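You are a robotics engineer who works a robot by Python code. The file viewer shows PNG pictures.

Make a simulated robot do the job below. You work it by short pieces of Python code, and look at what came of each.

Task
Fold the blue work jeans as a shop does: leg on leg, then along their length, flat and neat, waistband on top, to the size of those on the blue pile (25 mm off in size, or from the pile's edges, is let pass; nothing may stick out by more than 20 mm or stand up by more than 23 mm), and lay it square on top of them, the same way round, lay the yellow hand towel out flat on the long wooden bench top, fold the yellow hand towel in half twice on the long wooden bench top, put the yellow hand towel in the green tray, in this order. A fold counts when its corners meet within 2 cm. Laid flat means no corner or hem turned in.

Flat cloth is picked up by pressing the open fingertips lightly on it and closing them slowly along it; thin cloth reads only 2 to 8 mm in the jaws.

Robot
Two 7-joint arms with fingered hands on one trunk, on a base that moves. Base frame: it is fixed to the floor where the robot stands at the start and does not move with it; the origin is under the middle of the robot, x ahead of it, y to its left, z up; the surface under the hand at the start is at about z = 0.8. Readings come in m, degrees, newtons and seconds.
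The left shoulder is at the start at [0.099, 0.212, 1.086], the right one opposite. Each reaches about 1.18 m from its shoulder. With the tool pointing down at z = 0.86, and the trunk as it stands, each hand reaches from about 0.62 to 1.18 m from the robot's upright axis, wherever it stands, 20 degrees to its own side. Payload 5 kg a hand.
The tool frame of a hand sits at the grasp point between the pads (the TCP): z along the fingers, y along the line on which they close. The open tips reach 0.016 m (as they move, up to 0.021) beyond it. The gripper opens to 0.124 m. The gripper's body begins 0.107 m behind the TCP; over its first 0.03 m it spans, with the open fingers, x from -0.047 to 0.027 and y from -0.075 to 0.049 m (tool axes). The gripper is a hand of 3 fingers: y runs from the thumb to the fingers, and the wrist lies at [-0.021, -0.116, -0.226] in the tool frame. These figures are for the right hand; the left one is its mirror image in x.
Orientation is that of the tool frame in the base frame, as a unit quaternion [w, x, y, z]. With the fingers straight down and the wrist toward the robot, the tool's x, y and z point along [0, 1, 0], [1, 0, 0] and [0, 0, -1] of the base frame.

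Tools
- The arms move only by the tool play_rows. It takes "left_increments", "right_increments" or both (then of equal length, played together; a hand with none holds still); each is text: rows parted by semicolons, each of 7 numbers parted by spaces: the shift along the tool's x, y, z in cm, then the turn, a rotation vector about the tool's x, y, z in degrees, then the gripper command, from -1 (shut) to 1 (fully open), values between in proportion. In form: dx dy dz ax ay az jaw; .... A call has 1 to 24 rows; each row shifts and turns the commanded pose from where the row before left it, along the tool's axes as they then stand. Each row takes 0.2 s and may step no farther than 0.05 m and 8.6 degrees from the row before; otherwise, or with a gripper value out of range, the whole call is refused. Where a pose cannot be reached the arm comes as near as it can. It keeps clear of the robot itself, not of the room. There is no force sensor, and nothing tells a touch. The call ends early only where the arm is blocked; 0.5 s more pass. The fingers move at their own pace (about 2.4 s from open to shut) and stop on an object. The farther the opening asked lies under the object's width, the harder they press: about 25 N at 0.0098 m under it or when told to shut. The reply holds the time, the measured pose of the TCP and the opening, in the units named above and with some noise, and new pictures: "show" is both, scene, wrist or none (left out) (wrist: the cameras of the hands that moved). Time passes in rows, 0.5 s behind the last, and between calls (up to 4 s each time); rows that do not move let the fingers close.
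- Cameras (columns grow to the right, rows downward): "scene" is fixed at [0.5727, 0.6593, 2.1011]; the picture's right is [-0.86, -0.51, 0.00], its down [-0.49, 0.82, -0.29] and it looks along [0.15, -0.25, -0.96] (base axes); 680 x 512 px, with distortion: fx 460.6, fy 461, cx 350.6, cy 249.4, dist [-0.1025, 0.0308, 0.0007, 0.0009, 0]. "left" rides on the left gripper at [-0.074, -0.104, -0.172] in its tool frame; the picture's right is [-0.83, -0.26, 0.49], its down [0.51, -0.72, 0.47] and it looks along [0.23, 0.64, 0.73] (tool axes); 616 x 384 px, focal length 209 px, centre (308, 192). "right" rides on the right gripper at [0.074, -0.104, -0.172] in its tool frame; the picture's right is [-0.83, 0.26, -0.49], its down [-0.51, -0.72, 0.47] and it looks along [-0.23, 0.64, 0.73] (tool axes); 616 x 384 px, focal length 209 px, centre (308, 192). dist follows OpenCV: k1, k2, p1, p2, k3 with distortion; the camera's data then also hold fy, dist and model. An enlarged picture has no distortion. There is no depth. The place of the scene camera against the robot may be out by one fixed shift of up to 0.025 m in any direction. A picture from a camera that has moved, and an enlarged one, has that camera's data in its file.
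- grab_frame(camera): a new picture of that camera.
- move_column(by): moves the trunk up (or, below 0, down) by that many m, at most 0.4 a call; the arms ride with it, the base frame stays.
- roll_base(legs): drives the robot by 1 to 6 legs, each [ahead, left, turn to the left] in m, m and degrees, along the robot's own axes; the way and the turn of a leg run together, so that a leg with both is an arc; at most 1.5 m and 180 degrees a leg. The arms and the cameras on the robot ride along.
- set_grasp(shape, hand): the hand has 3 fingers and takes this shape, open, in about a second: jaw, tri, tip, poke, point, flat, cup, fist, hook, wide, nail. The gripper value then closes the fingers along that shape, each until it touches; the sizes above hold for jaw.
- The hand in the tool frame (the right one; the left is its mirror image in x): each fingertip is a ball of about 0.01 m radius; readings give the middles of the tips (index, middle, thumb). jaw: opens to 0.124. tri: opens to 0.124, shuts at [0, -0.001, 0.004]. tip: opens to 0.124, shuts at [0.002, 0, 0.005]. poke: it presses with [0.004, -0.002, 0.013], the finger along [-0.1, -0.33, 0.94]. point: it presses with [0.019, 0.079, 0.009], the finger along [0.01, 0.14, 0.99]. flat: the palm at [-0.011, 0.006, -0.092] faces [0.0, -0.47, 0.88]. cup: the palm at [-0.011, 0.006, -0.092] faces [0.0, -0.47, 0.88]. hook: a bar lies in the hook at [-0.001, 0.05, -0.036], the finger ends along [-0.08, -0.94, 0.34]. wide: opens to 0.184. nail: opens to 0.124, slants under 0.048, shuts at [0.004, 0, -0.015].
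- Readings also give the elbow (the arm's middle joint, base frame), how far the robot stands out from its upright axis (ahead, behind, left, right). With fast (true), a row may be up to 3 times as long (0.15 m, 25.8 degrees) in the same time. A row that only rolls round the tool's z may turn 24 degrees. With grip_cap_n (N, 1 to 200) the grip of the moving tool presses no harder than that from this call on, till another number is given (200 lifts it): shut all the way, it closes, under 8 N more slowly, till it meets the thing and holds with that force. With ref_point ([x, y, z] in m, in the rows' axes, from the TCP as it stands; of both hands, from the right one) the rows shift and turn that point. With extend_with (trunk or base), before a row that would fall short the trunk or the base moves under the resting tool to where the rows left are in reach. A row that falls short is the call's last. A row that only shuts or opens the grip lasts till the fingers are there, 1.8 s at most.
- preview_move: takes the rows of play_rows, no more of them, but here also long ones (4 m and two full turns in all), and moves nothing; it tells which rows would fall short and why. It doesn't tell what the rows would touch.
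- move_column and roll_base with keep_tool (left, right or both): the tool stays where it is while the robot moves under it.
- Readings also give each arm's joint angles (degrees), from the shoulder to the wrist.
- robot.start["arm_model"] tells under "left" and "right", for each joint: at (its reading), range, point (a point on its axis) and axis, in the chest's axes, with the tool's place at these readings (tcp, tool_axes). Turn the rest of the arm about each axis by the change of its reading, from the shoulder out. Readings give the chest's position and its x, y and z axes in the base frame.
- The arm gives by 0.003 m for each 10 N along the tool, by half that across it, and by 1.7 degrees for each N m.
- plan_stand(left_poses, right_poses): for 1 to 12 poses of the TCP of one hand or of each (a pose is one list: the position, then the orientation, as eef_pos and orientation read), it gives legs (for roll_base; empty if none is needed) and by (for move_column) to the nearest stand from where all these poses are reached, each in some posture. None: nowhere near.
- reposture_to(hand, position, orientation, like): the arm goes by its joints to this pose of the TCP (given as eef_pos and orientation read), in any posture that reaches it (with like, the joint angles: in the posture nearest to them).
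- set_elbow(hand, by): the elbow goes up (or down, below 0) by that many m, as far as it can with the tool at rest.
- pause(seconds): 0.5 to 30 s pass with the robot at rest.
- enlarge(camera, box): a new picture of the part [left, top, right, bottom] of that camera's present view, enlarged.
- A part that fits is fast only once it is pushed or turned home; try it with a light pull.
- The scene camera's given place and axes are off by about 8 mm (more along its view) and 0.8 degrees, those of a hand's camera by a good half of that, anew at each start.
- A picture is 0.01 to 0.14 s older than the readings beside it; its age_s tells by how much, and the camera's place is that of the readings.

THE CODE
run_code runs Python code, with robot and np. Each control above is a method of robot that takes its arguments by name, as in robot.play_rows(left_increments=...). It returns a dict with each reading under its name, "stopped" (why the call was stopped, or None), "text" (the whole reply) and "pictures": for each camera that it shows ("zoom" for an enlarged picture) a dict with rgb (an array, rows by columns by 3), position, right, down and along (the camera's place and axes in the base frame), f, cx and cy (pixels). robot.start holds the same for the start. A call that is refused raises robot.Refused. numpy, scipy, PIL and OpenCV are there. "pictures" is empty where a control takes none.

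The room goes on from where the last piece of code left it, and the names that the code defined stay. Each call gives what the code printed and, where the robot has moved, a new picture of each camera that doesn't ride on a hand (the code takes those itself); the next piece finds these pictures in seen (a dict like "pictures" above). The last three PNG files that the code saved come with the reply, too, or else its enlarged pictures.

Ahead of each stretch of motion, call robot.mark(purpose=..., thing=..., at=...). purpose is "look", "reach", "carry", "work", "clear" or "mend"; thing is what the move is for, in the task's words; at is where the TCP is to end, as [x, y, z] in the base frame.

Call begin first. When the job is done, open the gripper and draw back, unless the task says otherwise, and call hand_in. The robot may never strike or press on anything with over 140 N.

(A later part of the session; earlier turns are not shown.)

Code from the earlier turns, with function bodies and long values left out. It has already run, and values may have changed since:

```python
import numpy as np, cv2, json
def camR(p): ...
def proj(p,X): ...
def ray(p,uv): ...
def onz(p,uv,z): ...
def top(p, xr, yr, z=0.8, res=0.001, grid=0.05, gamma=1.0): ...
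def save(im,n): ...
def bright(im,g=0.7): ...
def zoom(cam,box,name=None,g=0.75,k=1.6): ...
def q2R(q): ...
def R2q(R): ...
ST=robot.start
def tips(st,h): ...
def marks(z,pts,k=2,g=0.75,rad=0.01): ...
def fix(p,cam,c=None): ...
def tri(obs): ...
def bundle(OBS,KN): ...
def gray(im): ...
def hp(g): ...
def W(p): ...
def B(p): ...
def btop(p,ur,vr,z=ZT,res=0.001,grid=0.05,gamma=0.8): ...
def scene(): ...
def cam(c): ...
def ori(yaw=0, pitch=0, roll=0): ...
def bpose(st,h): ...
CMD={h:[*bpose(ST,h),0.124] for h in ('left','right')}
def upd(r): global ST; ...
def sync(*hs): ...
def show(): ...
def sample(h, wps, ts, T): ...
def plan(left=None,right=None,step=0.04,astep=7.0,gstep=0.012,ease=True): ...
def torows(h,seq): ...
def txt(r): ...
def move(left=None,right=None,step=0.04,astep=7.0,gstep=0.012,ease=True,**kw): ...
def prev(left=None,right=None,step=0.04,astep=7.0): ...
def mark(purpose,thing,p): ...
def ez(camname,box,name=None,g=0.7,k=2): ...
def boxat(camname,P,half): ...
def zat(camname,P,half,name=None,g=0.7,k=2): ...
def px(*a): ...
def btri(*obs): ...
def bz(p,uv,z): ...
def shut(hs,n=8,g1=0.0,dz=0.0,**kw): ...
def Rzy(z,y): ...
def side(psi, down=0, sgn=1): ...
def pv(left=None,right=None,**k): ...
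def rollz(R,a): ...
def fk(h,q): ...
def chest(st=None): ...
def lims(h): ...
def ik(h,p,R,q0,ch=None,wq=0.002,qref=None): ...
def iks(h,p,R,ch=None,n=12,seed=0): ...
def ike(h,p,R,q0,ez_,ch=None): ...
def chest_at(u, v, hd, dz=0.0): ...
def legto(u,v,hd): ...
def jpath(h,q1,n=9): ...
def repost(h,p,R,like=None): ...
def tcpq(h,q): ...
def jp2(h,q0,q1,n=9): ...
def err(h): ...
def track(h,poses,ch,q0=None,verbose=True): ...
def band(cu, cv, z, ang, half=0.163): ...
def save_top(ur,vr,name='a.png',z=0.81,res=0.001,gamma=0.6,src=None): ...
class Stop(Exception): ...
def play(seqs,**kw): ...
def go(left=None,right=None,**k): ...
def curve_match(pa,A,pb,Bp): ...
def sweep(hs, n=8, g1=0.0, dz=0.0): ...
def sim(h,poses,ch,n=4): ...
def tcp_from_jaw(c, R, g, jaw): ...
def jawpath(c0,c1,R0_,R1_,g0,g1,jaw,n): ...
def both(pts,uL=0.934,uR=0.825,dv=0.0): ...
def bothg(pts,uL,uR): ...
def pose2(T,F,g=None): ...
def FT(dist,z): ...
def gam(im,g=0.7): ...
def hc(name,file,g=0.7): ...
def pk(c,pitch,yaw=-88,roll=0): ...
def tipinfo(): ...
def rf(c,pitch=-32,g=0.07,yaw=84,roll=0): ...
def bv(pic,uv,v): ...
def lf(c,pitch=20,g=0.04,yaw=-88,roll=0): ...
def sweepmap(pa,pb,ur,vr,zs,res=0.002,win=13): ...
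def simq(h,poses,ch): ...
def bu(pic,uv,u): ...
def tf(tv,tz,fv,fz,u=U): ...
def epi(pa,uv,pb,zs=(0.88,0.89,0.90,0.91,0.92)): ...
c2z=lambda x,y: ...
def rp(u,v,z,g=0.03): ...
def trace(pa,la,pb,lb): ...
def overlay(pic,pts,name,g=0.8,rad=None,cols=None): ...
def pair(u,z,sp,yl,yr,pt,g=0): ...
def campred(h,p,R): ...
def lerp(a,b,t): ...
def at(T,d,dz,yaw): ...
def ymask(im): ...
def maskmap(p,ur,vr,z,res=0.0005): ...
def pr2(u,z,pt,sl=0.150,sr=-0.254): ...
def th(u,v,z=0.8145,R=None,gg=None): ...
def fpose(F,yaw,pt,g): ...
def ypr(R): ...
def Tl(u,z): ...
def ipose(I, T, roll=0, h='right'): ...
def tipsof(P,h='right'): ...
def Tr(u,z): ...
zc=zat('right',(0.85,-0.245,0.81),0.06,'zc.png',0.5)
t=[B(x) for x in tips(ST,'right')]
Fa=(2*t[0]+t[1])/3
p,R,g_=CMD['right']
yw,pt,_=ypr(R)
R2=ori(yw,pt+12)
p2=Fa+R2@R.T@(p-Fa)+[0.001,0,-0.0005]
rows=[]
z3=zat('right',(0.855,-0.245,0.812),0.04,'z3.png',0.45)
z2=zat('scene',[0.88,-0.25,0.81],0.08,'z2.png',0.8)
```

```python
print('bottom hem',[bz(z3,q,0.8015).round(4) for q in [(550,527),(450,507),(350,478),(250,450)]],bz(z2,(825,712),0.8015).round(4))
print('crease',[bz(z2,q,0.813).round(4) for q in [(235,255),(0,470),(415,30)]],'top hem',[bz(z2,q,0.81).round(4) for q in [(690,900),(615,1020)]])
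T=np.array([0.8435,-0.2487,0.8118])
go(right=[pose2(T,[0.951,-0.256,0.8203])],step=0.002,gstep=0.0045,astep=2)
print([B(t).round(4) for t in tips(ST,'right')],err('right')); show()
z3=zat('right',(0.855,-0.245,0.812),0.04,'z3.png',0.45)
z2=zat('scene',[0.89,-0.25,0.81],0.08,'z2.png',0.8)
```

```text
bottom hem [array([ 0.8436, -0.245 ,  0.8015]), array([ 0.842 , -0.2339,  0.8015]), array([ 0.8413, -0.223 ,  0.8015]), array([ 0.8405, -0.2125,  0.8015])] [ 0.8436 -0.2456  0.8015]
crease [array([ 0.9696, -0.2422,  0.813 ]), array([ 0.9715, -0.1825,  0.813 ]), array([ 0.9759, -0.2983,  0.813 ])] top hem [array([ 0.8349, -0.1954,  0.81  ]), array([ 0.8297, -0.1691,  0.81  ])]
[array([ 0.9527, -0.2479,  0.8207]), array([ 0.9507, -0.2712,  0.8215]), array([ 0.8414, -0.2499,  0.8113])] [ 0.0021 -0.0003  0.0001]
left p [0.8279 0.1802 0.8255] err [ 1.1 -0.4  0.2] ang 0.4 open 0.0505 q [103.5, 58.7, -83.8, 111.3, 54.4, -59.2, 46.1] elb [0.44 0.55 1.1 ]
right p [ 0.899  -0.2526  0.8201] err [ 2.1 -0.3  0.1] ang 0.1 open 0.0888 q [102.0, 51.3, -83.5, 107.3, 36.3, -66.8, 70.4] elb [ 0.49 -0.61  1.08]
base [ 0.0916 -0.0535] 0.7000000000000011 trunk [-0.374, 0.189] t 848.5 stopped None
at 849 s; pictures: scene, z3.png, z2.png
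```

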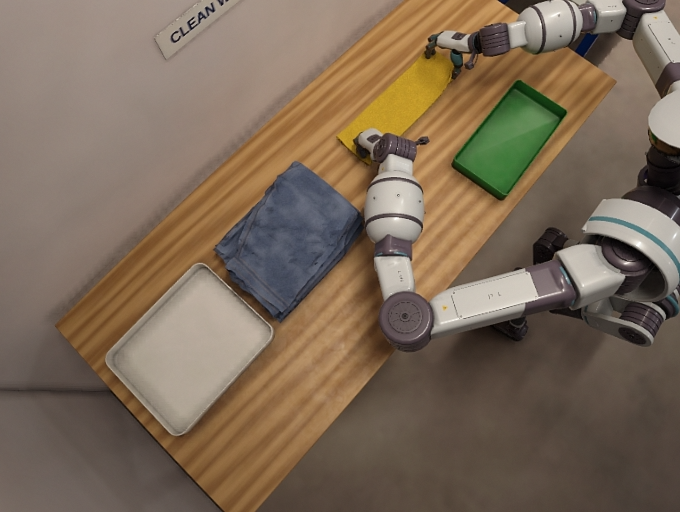

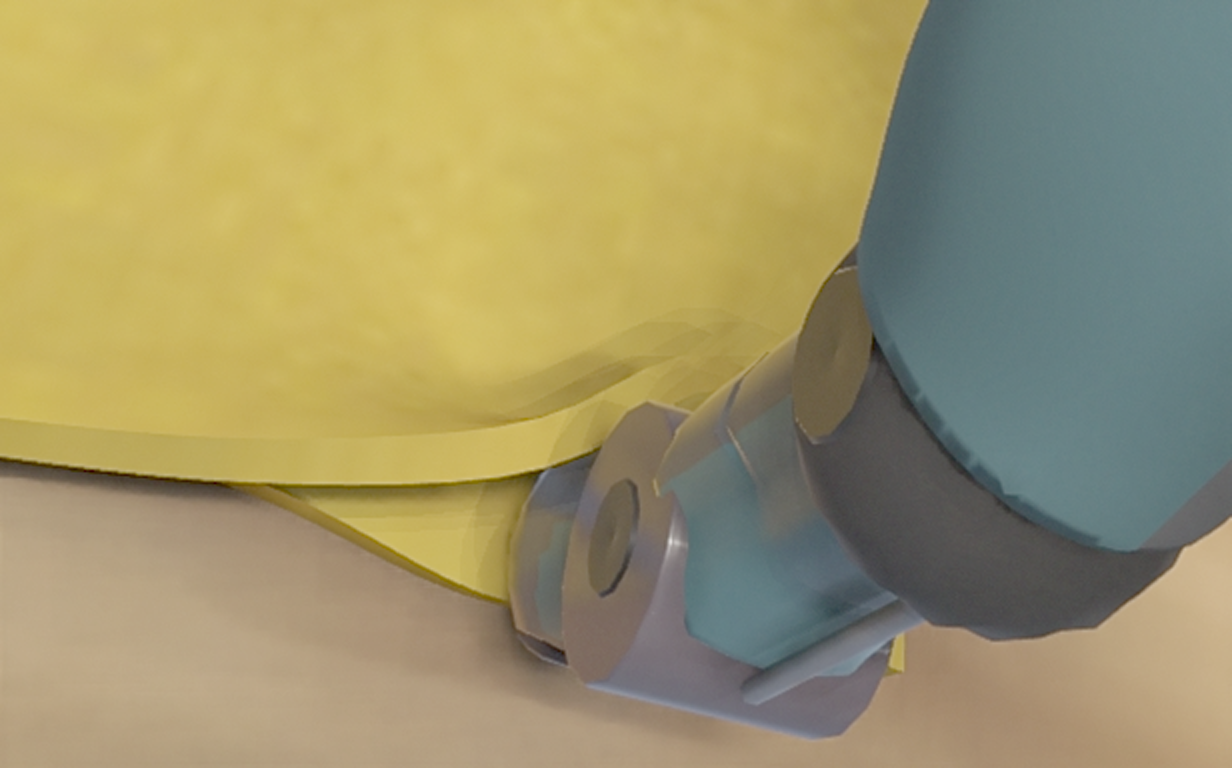

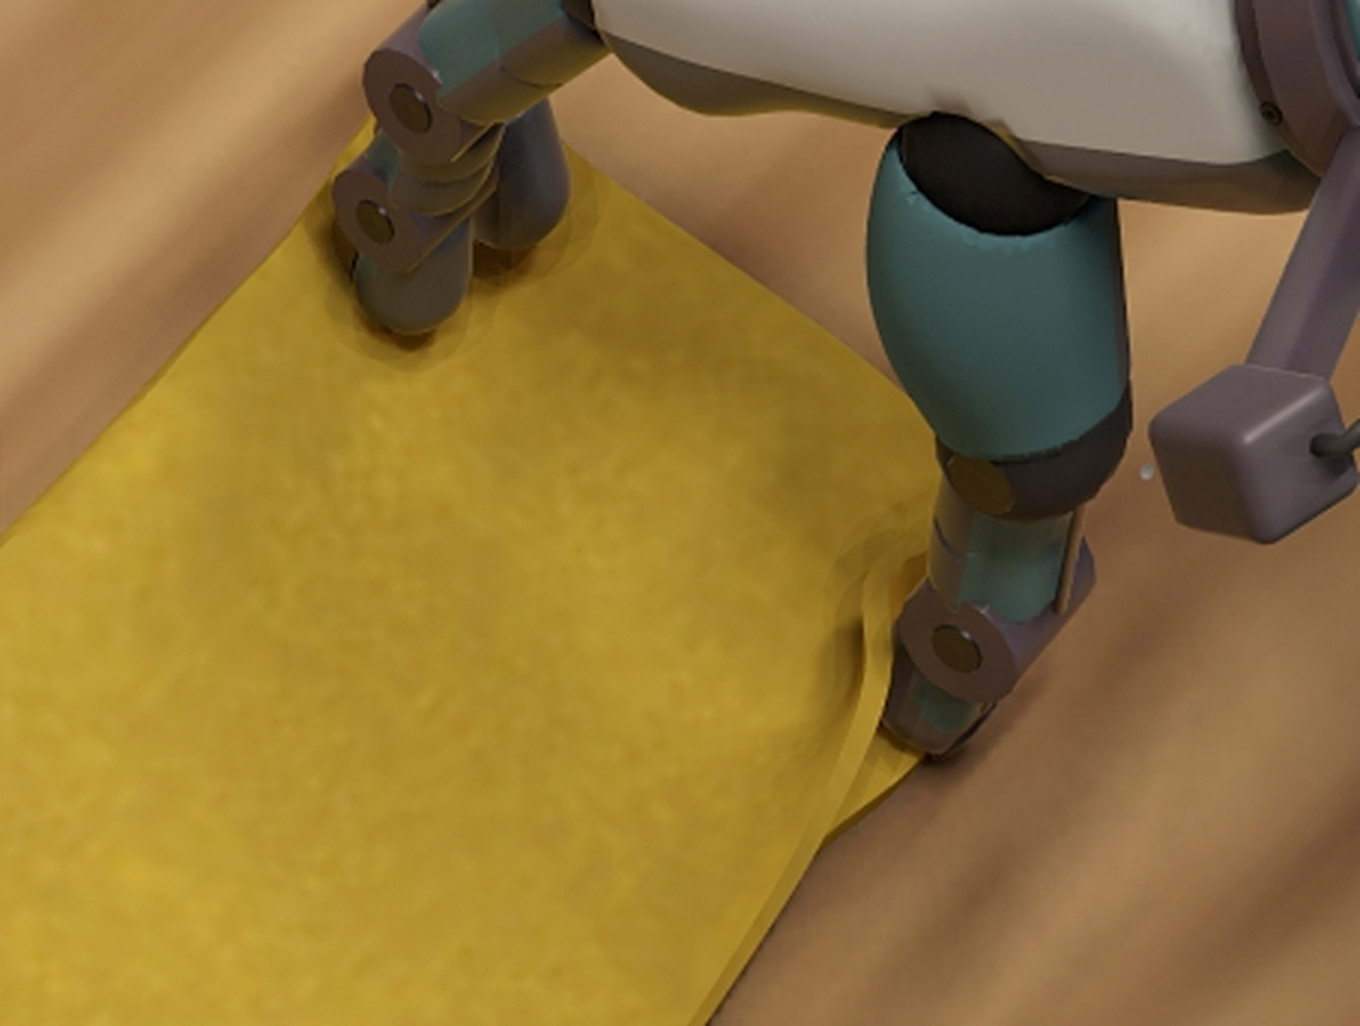

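```python
print('bottom hem',[bz(z3,q,0.8015).round(4) for q in [(510,605),(400,568),(300,520),(230,487)]],[bz(z2,q,0.8015).round(4) for q in [(925,762),(870,812),(825,843)]])
print('crease',[bz(z2,q,0.813).round(4) for q in [(270,255),(150,385),(0,540),(430,5)]],'top hem',[bz(z2,q,0.81).round(4) for q in [(690,1020),(770,900)]])
print('corner',[bz(z3,(903,668),z).round(4) for z in (0.8055,0.81,0.815)])
trace(z3,[(640,372),(560,410),(480,428),(400,436),(200,433),(0,418)],z2,[(900,520),(868,570),(862,670),(845,745),(800,840),(750,920),(690,1020)])
z4=zat('right',(0.84,-0.28,0.808),0.02,'z4.png',0.45)
S1=zat('scene',(0.91,-0.05,0.81),0.27,None,0.9)
save(btop(S1,(0.78,1.10),(-0.34,0.26),z=0.81,res=0.0005,gamma=0.9),'top.png')
```

```text
bottom hem [array([ 0.8351, -0.2423,  0.8015]), array([ 0.8349, -0.23  ,  0.8015]), array([ 0.836 , -0.2187,  0.8015]), array([ 0.8366, -0.2111,  0.8015])] [array([ 0.8351, -0.2452,  0.8015]), array([ 0.8358, -0.2314,  0.8015]), array([ 0.8376, -0.2216,  0.8015])]
crease [array([ 0.9753, -0.2424,  0.813 ]), array([ 0.9737, -0.2086,  0.813 ]), array([ 0.9726, -0.168 ,  0.813 ]), array([ 0.9874, -0.3002,  0.813 ])] top hem [array([ 0.8303, -0.1736,  0.81  ]), array([ 0.8349, -0.2005,  0.81  ])]
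corner [array([ 0.841 , -0.2872,  0.8055]), array([ 0.8396, -0.2842,  0.81  ]), array([ 0.838 , -0.2808,  0.815 ])]
(640, 372) [ 0.8504 -0.239   0.8283] 3.7 [865. 627.]
(560, 410) [ 0.8455 -0.2328  0.8259] 1.4 [861. 675.]
(480, 428) [ 0.8417 -0.2258  0.8252] 2.2 [851. 718.]
(400, 436) [ 0.8387 -0.2187  0.8246] 1.0 [839. 759.]
(200, 433) [ 0.8343 -0.2022  0.8211] 1.0 [793. 851.]
(0, 418) [ 0.8332 -0.1873  0.8103] 0.0 [729. 956.]
at 849 s; pictures: z4.png, top.png
```

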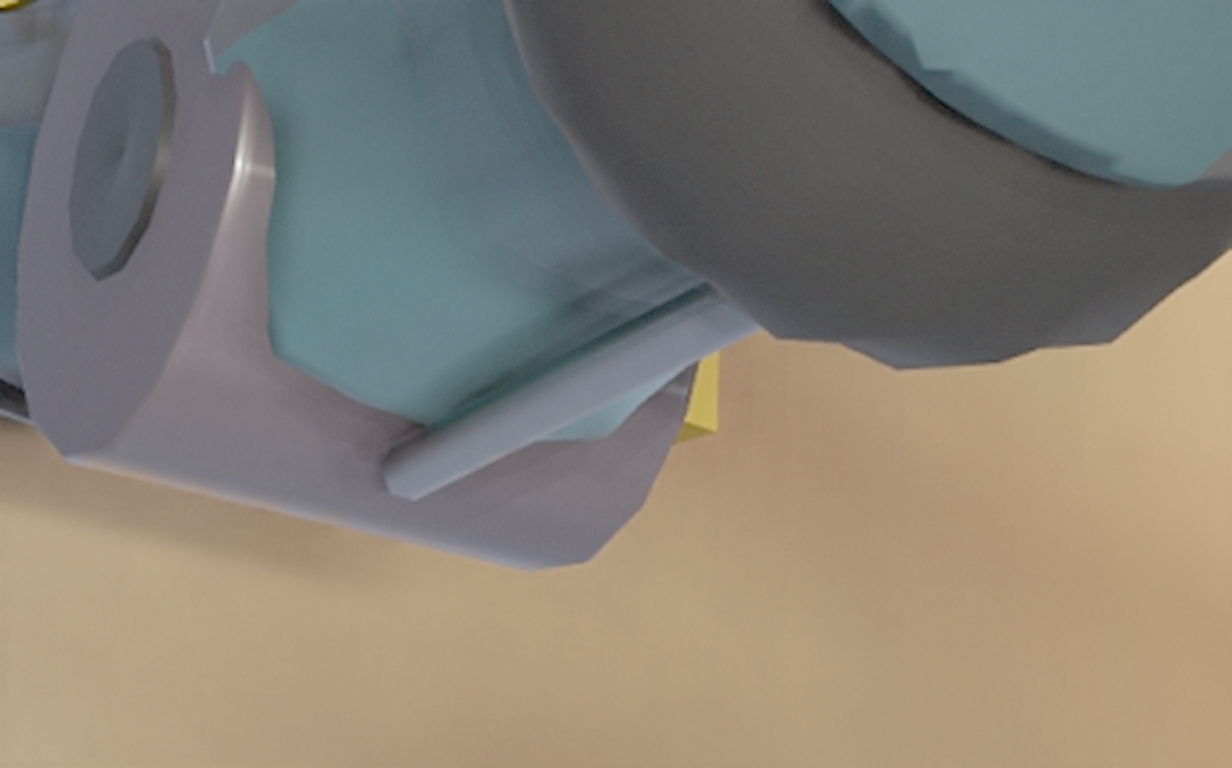

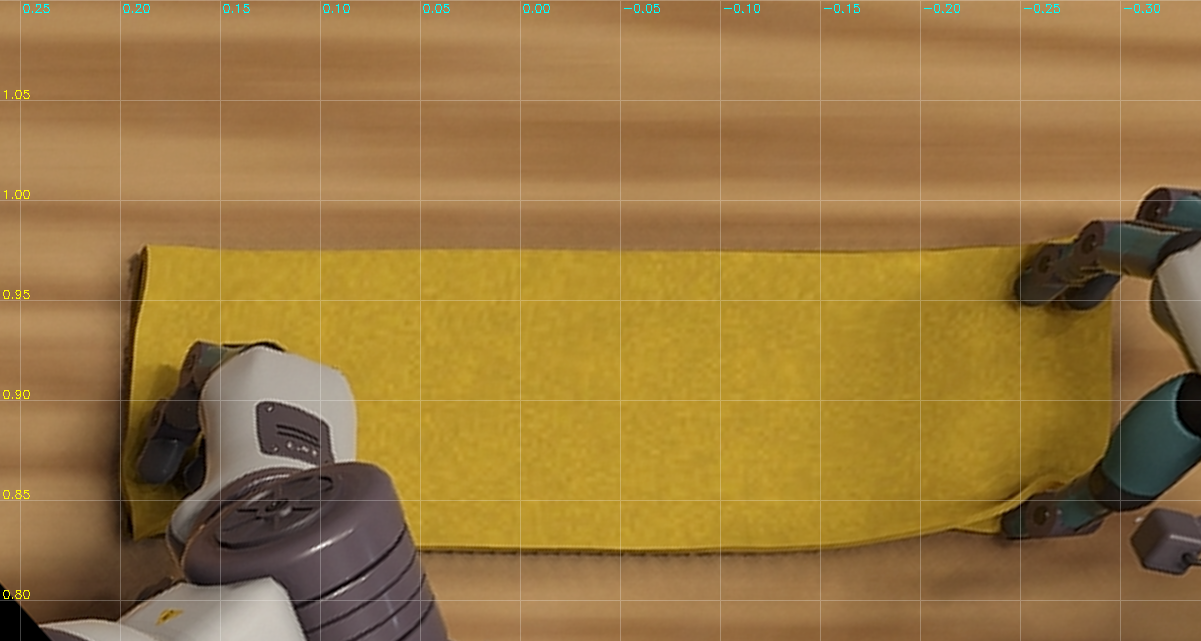

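```python
go(right=[pose2(T,[0.961,-0.258,0.8200]),pose2(T+[0,0,0.0005],[0.962,-0.258,0.8175])],step=0.002,gstep=0.0045,astep=2)
print([B(t).round(4) for t in tips(ST,'right')],err('right')); show()
z3=zat('right',(0.855,-0.25,0.812),0.04,'z3.png',0.45)
z2=zat('scene',[0.90,-0.25,0.81],0.08,'z2.png',0.8)
```

```text
[array([ 0.9578, -0.2507,  0.8189]), array([ 0.9579, -0.2747,  0.8202]), array([ 0.8459, -0.2505,  0.8136])] [ 0.0007 -0.002   0.0019]
left p [0.8275 0.1803 0.8258] err [ 0.7 -0.3  0.5] ang 0.4 open 0.0494 q [103.5, 58.7, -83.8, 111.3, 54.4, -59.2, 46.1] elb [0.44 0.55 1.1 ]
right p [ 0.9033 -0.2554  0.8208] err [ 0.7 -2.   1.9] ang 0.1 open 0.0941 q [102.4, 50.5, -83.2, 105.2, 39.5, -67.4, 68.6] elb [ 0.49 -0.61  1.08]
base [ 0.0916 -0.0534] 0.7000000000000011 trunk [-0.374, 0.189] t 850.2 stopped None
at 850 s; pictures: scene, z3.png, z2.png
```

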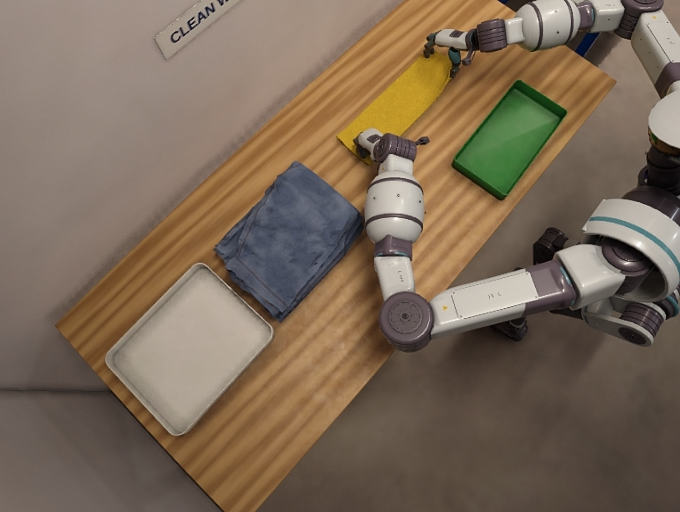

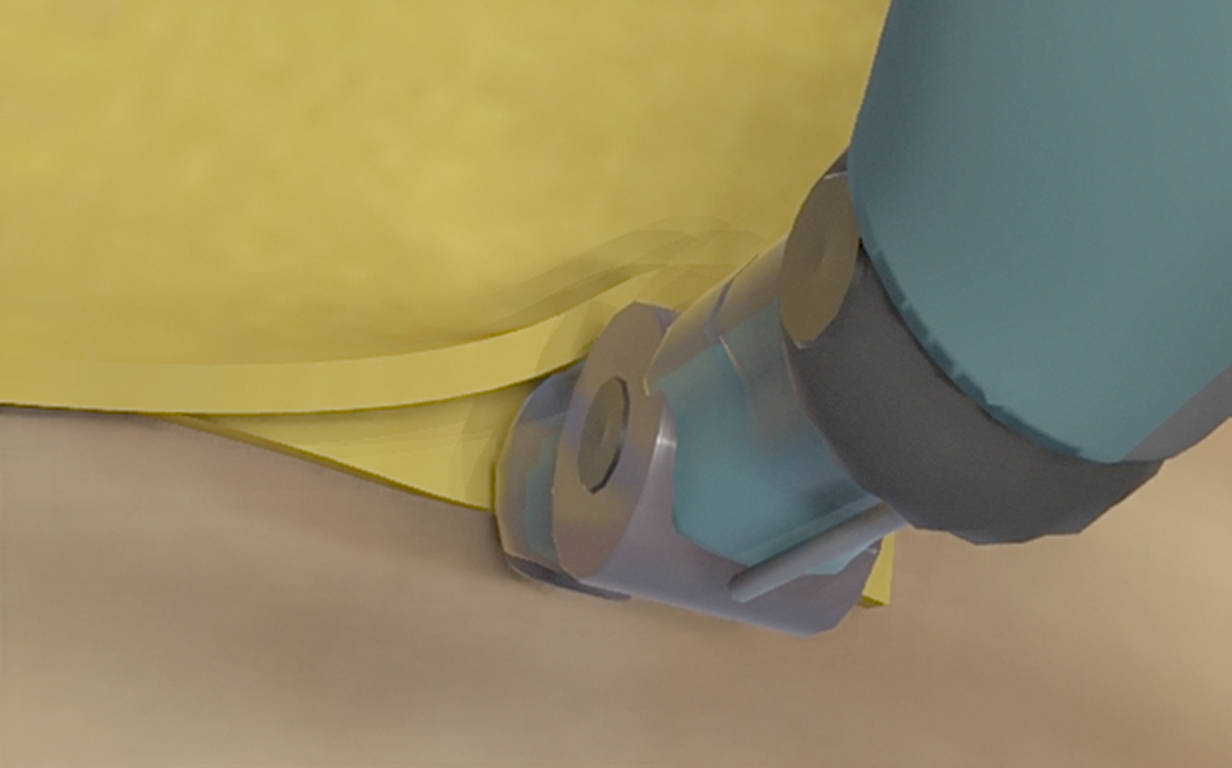

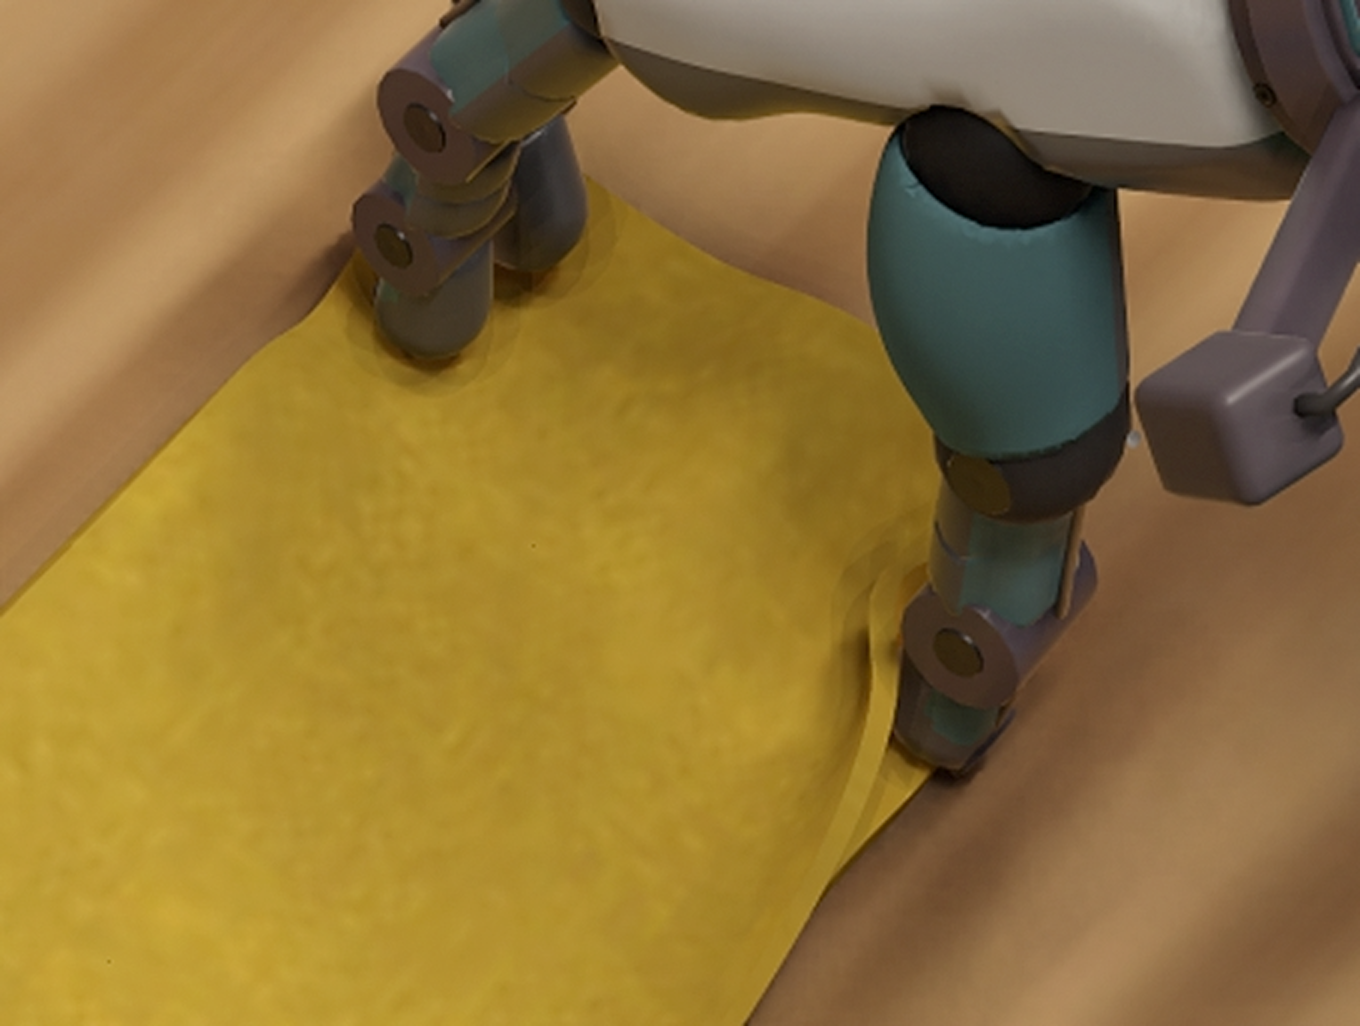

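```python
F=np.array([0.961,-0.258,0.8185])
mark('clear','yellow hand towel',[0.89,-0.255,0.83])
go(right=[pose2([0.840,-0.2487,0.8195],F),pose2([0.819,-0.247,0.8215],F)],step=0.003,gstep=0.006,astep=2)
print([B(t).round(4) for t in tips(ST,'right')],err('right')); show()
z3=zat('right',(0.85,-0.255,0.81),0.05,'z3.png',0.45)
z2=zat('scene',[0.89,-0.25,0.81],0.08,'z2.png',0.8)
```

```text
[array([ 0.9611, -0.2527,  0.8168]), array([ 0.9643, -0.2774,  0.817 ]), array([ 0.8201, -0.2484,  0.8193])] [ 0.0013 -0.0026 -0.0022]
left p [0.828  0.1801 0.8256] err [ 1.2 -0.5  0.3] ang 0.4 open 0.0492 q [103.6, 58.7, -83.7, 111.3, 54.4, -59.2, 46.1] elb [0.44 0.55 1.1 ]
right p [ 0.8913 -0.2551  0.8218] err [ 1.3 -2.6 -2.2] ang 0.3 open 0.118 q [103.9, 50.5, -83.8, 105.5, 43.7, -69.2, 67.4] elb [ 0.5  -0.61  1.09]
base [ 0.0916 -0.0535] 0.7000000000000011 trunk [-0.374, 0.189] t 852.3 stopped None
at 852 s; pictures: scene, z3.png, z2.png
```

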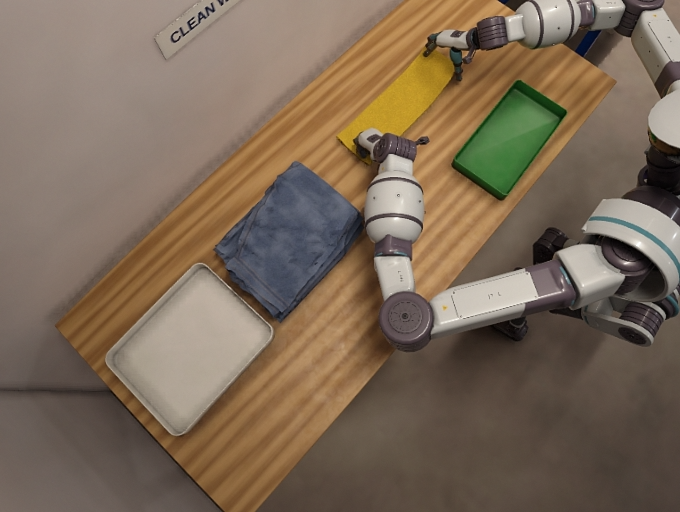

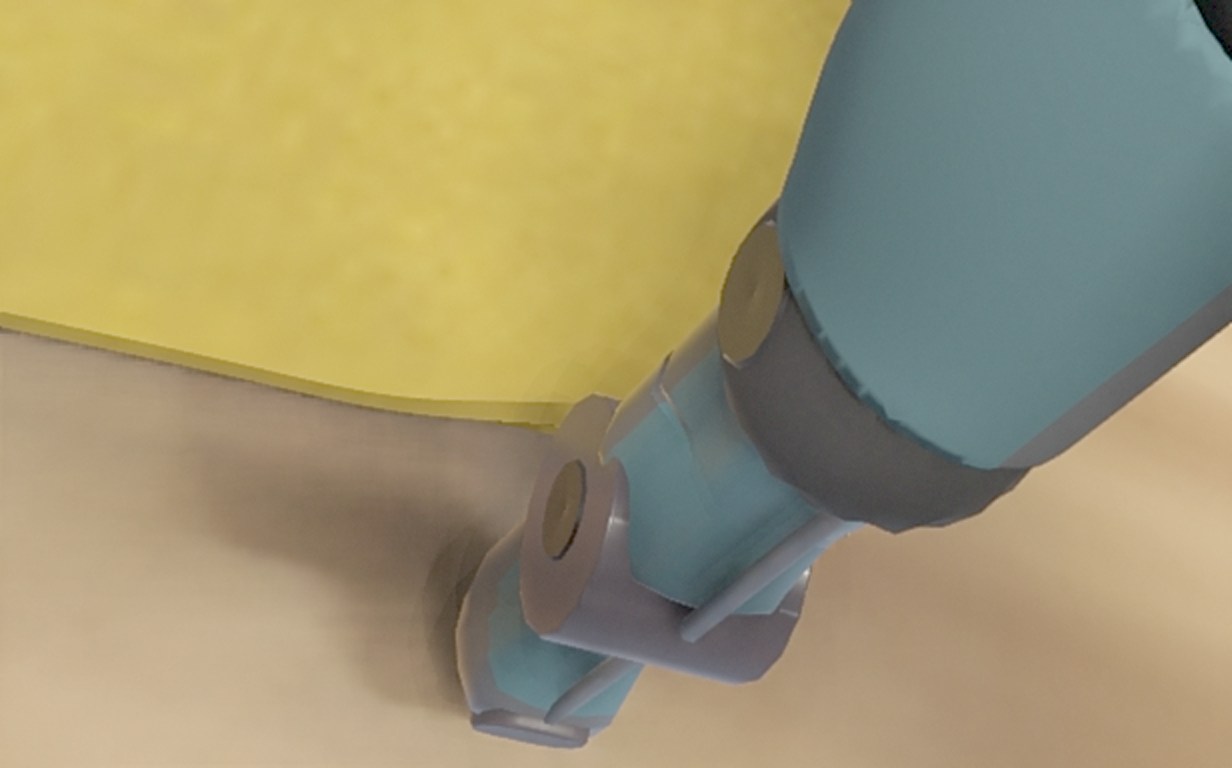

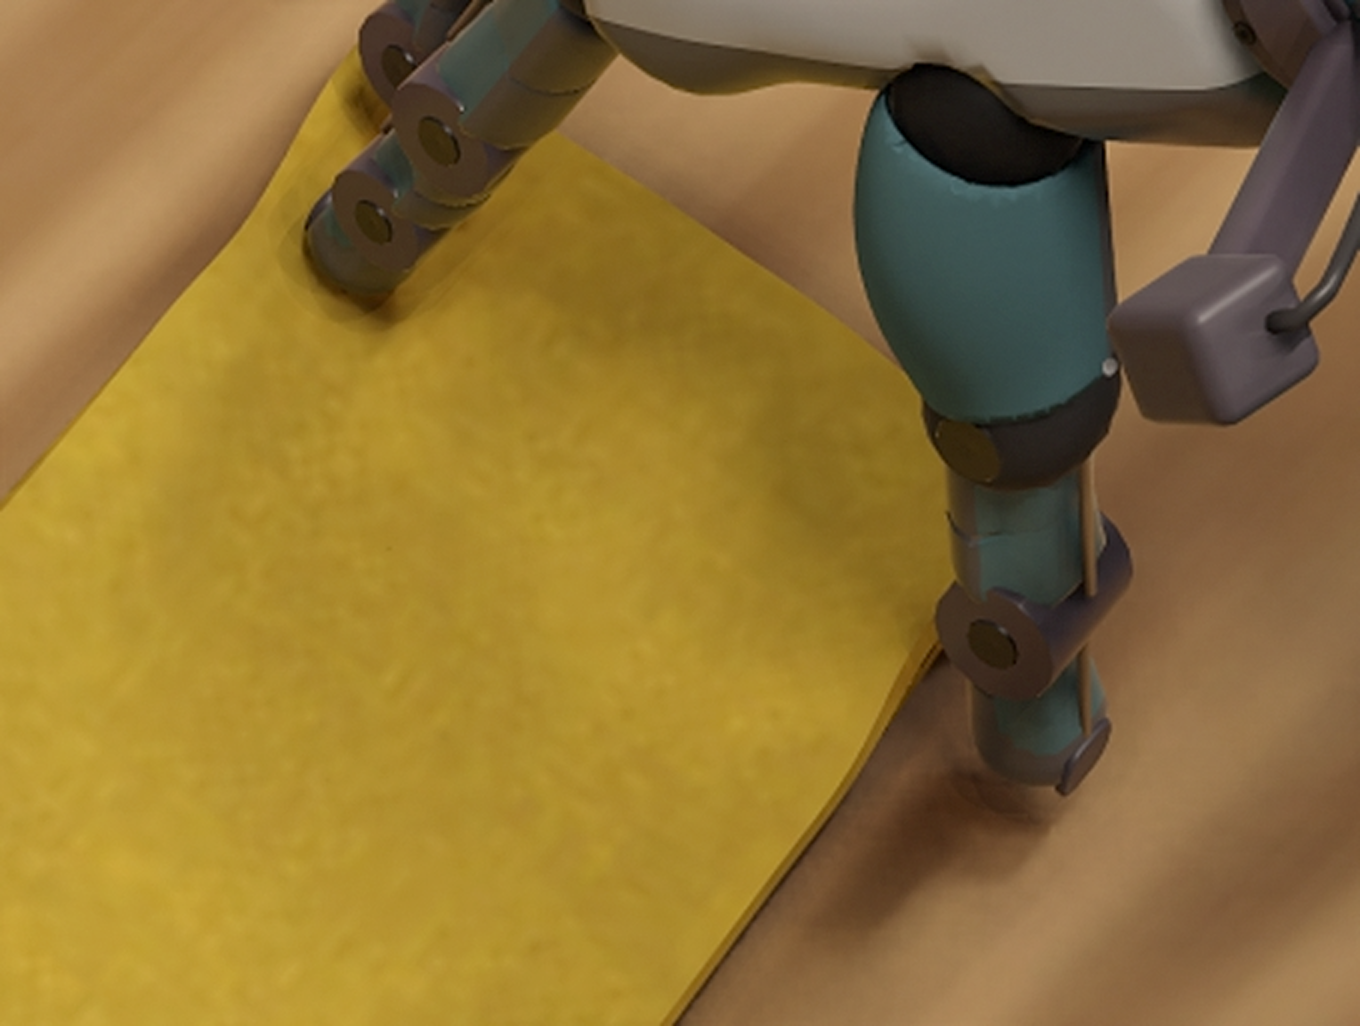

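```python
pl,Rl,gl=CMD['left']; pr_,Rr_,gr_=CMD['right']
PL=(np.array([0.83,0.235,0.93]),ori(-35,22),0.05); PR=(np.array([0.90,-0.285,0.895]),ori(75,30),0.08)
print(simq('right',[(PR[0],PR[1]),(np.array([0.905,-0.05,0.86]),ori(90,0)),(np.array([0.905,-0.05,0.822]),ori(90,0)),(np.array([0.905,-0.05,1.10]),ori(90,10)),(np.array([0.905,-0.2,1.03]),ori(90,35)),(np.array([0.905,-0.37,0.83]),ori(90,40))],chest())[0])
pos,f=campred('right',PR[0],PR[1]); print(pos,f([0.84,-0.287,0.81]),f([0.98,-0.29,0.81]))
pos,f=campred('left',PL[0],PL[1]); print(pos,f([0.835,0.19,0.81]),f([0.975,0.19,0.81]),f([0.84,-0.287,0.81]),f([0.9,-0.05,1.0]))
```

```text
r [ 0.9  -0.28  0.9 ] [ 82.  51. -47.  81. 125. -61. -68.] e 0.001 m 39 elb [ 0.44 -0.62  1.  ] wr [ 0.87 -0.5   1.03]
   r [ 0.9  -0.05  0.86] [ 130.   27. -117.   77.  138.  -46.  -62.] e 0.000 m 25 elb [ 0.62 -0.45  1.23] wr [ 0.93 -0.17  1.09]
   r [ 0.9  -0.05  0.82] [ 130.   24. -123.   76.  145.  -43.  -68.] e 0.000 m 19 elb [ 0.62 -0.43  1.23] wr [ 0.93 -0.17  1.05]
   r [ 0.9  -0.05  1.1 ] [128.  33. -86.  77. 128. -66. -49.] e 0.000 m 36 elb [ 0.6  -0.49  1.23] wr [ 0.93 -0.2   1.3 ]
   r [ 0.9  -0.2   1.03] [ 90.  39. -39.  76. 123. -78. -63.] e 0.000 m 36 elb [ 0.52 -0.54  1.01] wr [ 0.93 -0.42  1.15]
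   r [ 0.9  -0.37  0.83] [ 79.  38. -29.  50. 123. -95. -90.] e 0.000 m 20 elb [ 0.49 -0.54  0.95] wr [ 0.93 -0.6   0.93]

[ 0.783  -0.4359  0.992 ] [217. 279.] [325. 303.]
[0.6558 0.2666 1.0505] [374. 264.] [316. 235.] [499.  77.] [375.  55.]
at 852 s; pictures: none, as the robot has not moved
```

```python
mark('clear','yellow hand towel',PR[0])
go(left=[(pl+[0,0,0.025],Rl,gl),PL],right=[(pr_+[0,0,0.025],Rr_,gr_),PR],step=0.025); show()
zl=zat('left',(0.89,0.185,0.81),0.085,'zl.png',0.7)
zr=zat('right',(0.88,-0.285,0.81),0.075,'zr.png',0.5)
S1=zat('scene',(0.91,-0.05,0.81),0.27,None,0.9)
save(btop(S1,(0.78,1.10),(-0.34,0.26),z=0.81,res=0.0005,gamma=0.9),'top.png')
```

```text
left p [0.8319 0.2366 0.9302] err [1.9 1.6 0.2] ang 0.2 open 0.0492 q [103.2, 74.4, -79.9, 113.9, 75.3, -26.4, 8.5] elb [0.32 0.61 1.14]
right p [ 0.9004 -0.2872  0.8926] err [ 0.4 -2.2 -2.4] ang 0.5 open 0.0796 q [90.4, 55.2, -61.5, 81.5, 135.1, -55.4, -74.0] elb [ 0.44 -0.64  1.04]
base [ 0.0916 -0.0534] 0.7000000000000011 trunk [-0.374, 0.189] t 855.8 stopped None
at 856 s; pictures: scene, zl.png, zr.png, top.png
```

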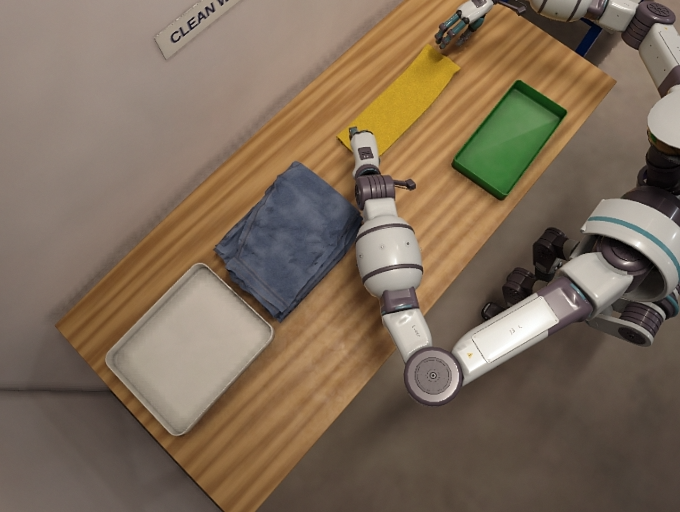

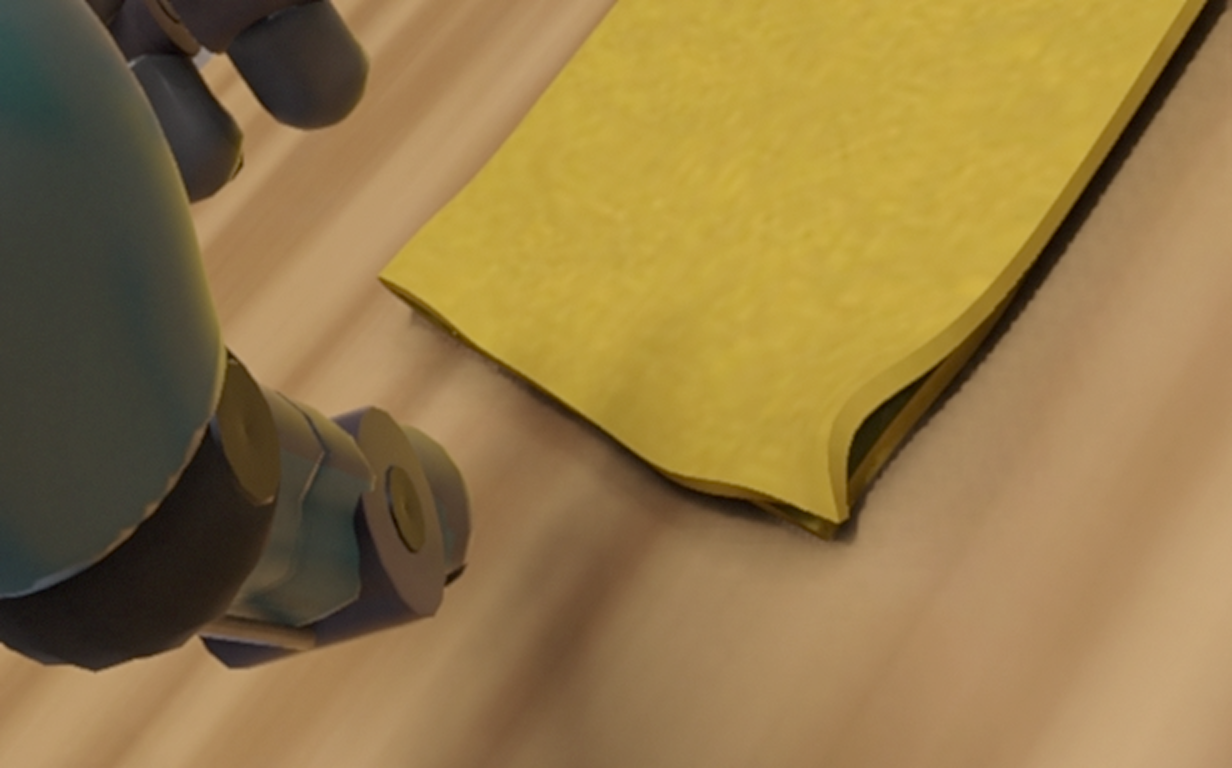

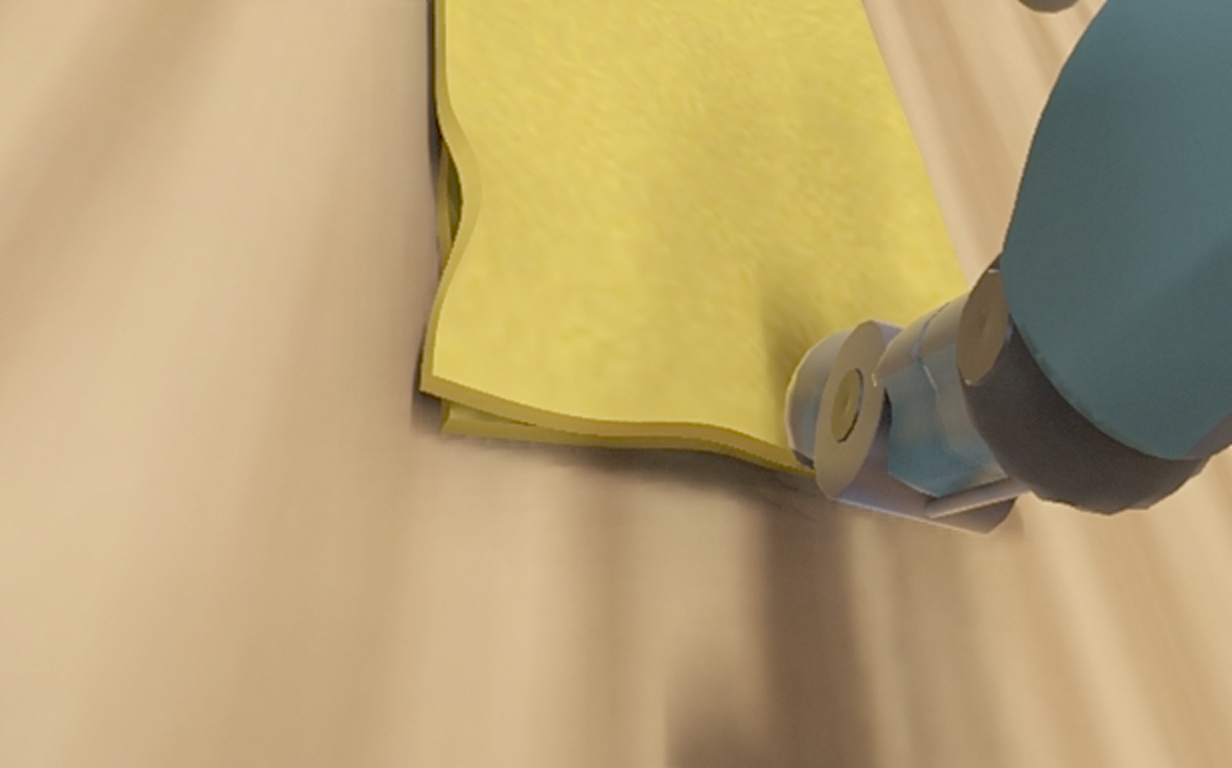

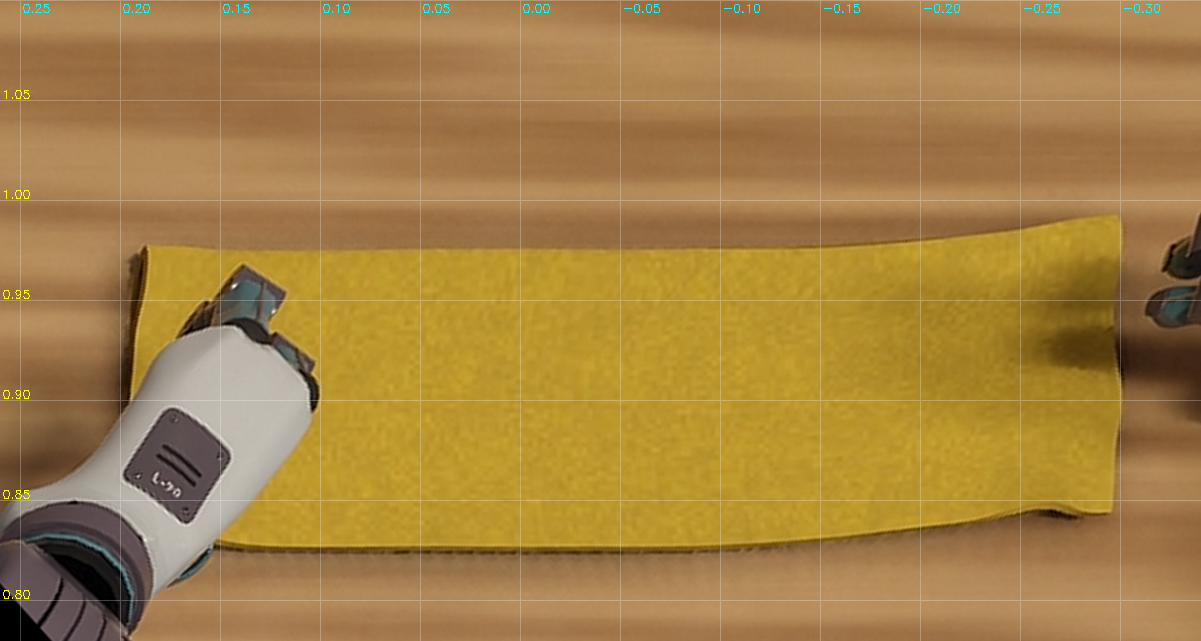

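```python
print('L top',[bz(zl,(843,515),z).round(4) for z in (0.811,0.815)],'L bot',bz(zl,(833,528),0.8065).round(4))
print('R top',[bz(zr,(433,377),z).round(4) for z in (0.811,0.815)],'R bot',bz(zr,(447,418),0.8065).round(4))
print('L edge',[bz(zl,q,0.8105).round(4) for q in [(382,278),(470,340),(570,405),(660,468),(750,488)]])
print('R edge',[bz(zr,q,0.8105).round(4) for q in [(520,405),(600,420),(700,424),(790,450)]])
us,vs,M=maskmap(S1,(0.78,1.10),(-0.34,0.26),0.81)
for u in (0.86,0.88,0.90,0.92,0.94,0.96):
    i=np.argmin(abs(us-u)); print(u,vs[M[i]].max().round(4),vs[M[i]].min().round(4))
for v in (0.05,0,-0.05,-0.1,-0.15):
    j=np.argmin(abs(vs-v)); print(v,us[M[:,j]].min().round(4),us[M[:,j]].max().round(4))
L0=hc('left','L0.png'); 
ze0=zat('left',(0.915,-0.28,0.81),0.07,'ze0.png',0.7)
zl0=zl
```

```text
L top [array([0.8269, 0.1895, 0.811 ]), array([0.8241, 0.1908, 0.815 ])] L bot [0.8304 0.1911 0.8065]
R top [array([ 0.843 , -0.2917,  0.811 ]), array([ 0.8416, -0.2949,  0.815 ])] R bot [ 0.8479 -0.2956  0.8065]
L edge [array([0.9835, 0.1852, 0.8105]), array([0.9389, 0.1902, 0.8105]), array([0.8987, 0.1937, 0.8105]), array([0.8679, 0.1972, 0.8105]), array([0.8472, 0.1925, 0.8105])]
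R edge [array([ 0.8595, -0.2935,  0.8105]), array([ 0.8753, -0.2935,  0.8105]), array([ 0.897 , -0.2902,  0.8105]), array([ 0.9178, -0.2921,  0.8105])]
0.86 0.1245 -0.2965
0.88 0.109 -0.2975
0.9 0.1015 -0.3005
0.92 0.193 -0.267
0.94 0.191 -0.2955
0.96 0.1875 -0.2965
0.05 0.8265 0.9755
0 0.826 0.9755
-0.05 0.826 0.975
-0.1 0.8265 0.9755
-0.15 0.8305 0.9765
at 856 s; pictures: L0.png, ze0.png
```

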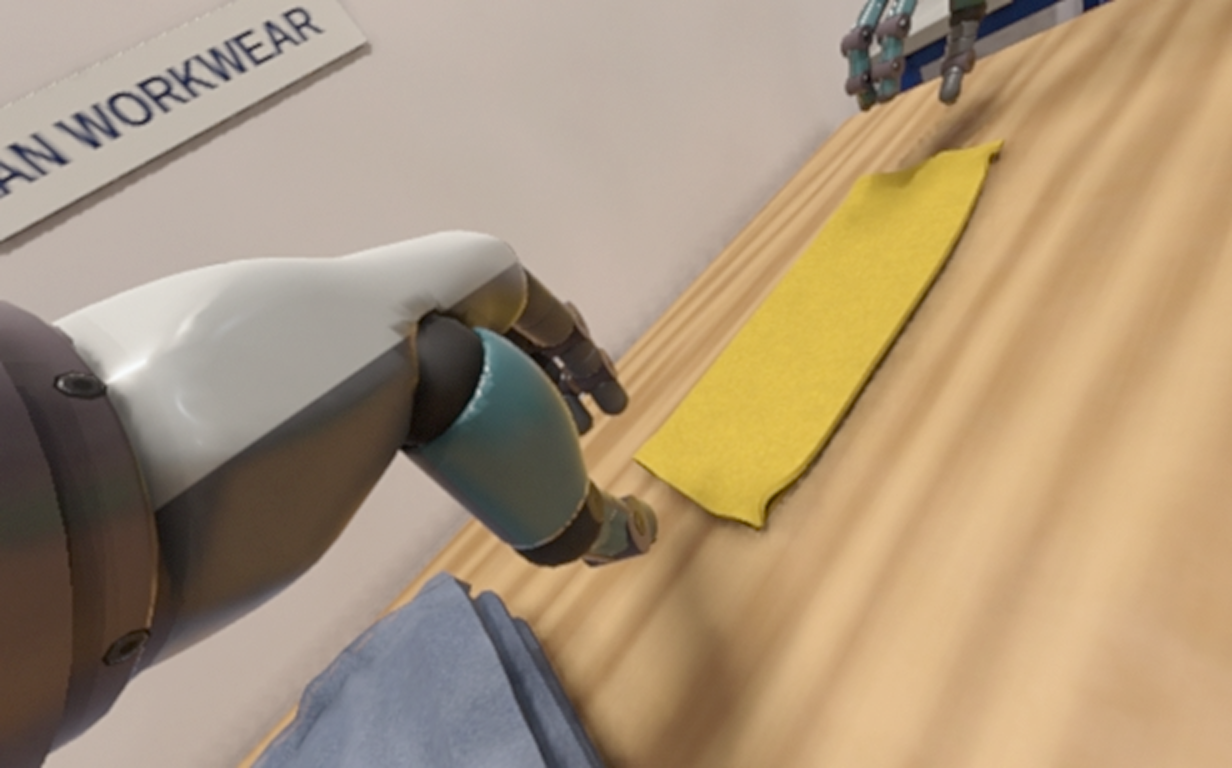

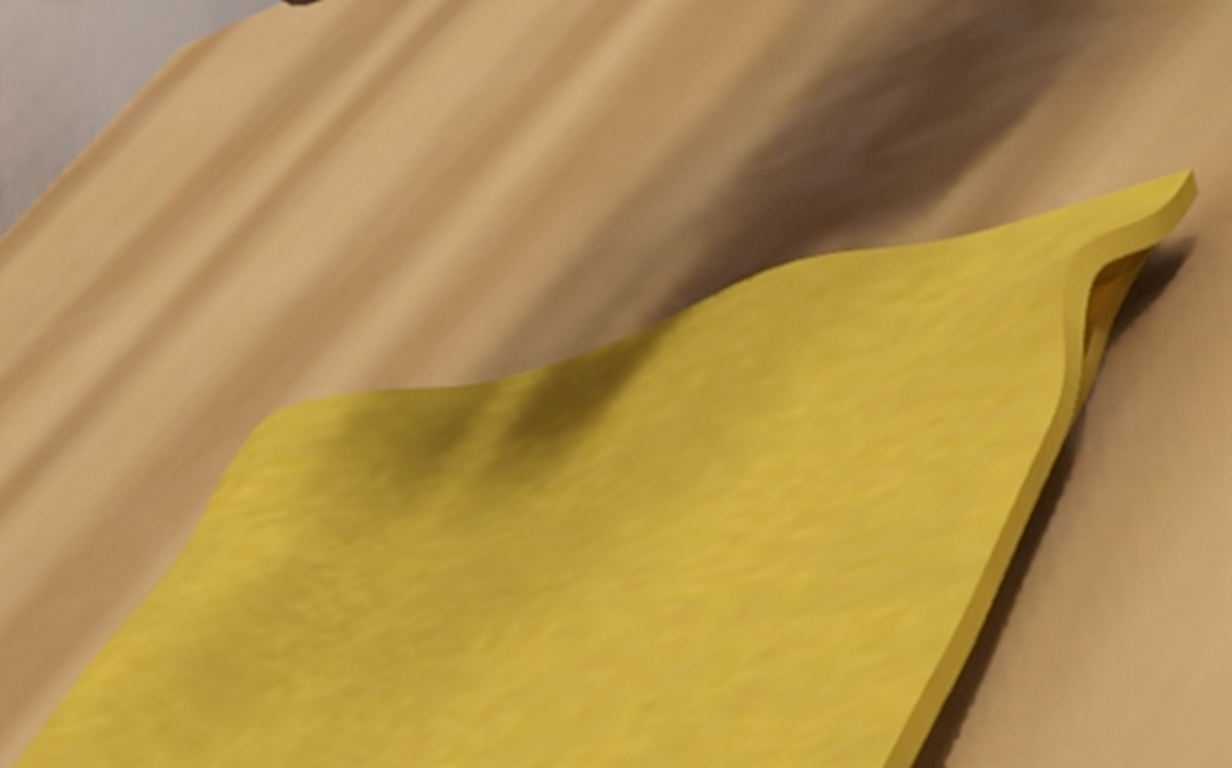

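```python
path=[(np.array([0.897,-0.29,0.822]),ori(90,8)),(np.array([0.895,-0.2,0.93]),ori(90,10)),(np.array([0.89,-0.05,0.98]),ori(90,5)),(np.array([0.885,0.08,0.93]),ori(90,-5)),(np.array([0.885,0.165,0.832]),ori(90,-10))]
print(simq('right',path,chest())[0])
zr2=zat('right',(0.897,-0.292,0.807),0.035,'zr2.png',0.5)
zs2=zat('scene',(0.91,-0.29,0.81),0.07,'zs2.png',0.8)
```

```text
   r [ 0.9  -0.29  0.82] [ 133.   43. -131.   74.  162.  -54.  -96.] e 0.000 m 1 elb [ 0.55 -0.57  1.23] wr [ 0.92 -0.44  1.03]
   r [ 0.9  -0.2   0.93] [ 131.   44. -112.   80.  147.  -56.  -76.] e 0.000 m 17 elb [ 0.54 -0.57  1.23] wr [ 0.92 -0.35  1.13]
   r [ 0.89 -0.05  0.98] [ 129.   33. -101.   82.  130.  -55.  -53.] e 0.000 m 34 elb [ 0.59 -0.49  1.23] wr [ 0.91 -0.19  1.19]
   r [0.88 0.08 0.93] [ 128.   17. -104.   75.  120.  -55.  -41.] e 0.000 m 39 elb [ 0.64 -0.36  1.23] wr [ 0.91 -0.02  1.16]
   r [0.88 0.16 0.83] [ 129.    1. -120.   63.  133.  -46.  -45.] e 0.000 m 23 elb [ 0.65 -0.24  1.23] wr [0.91 0.09 1.07]
at 856 s; pictures: zr2.png, zs2.png
```

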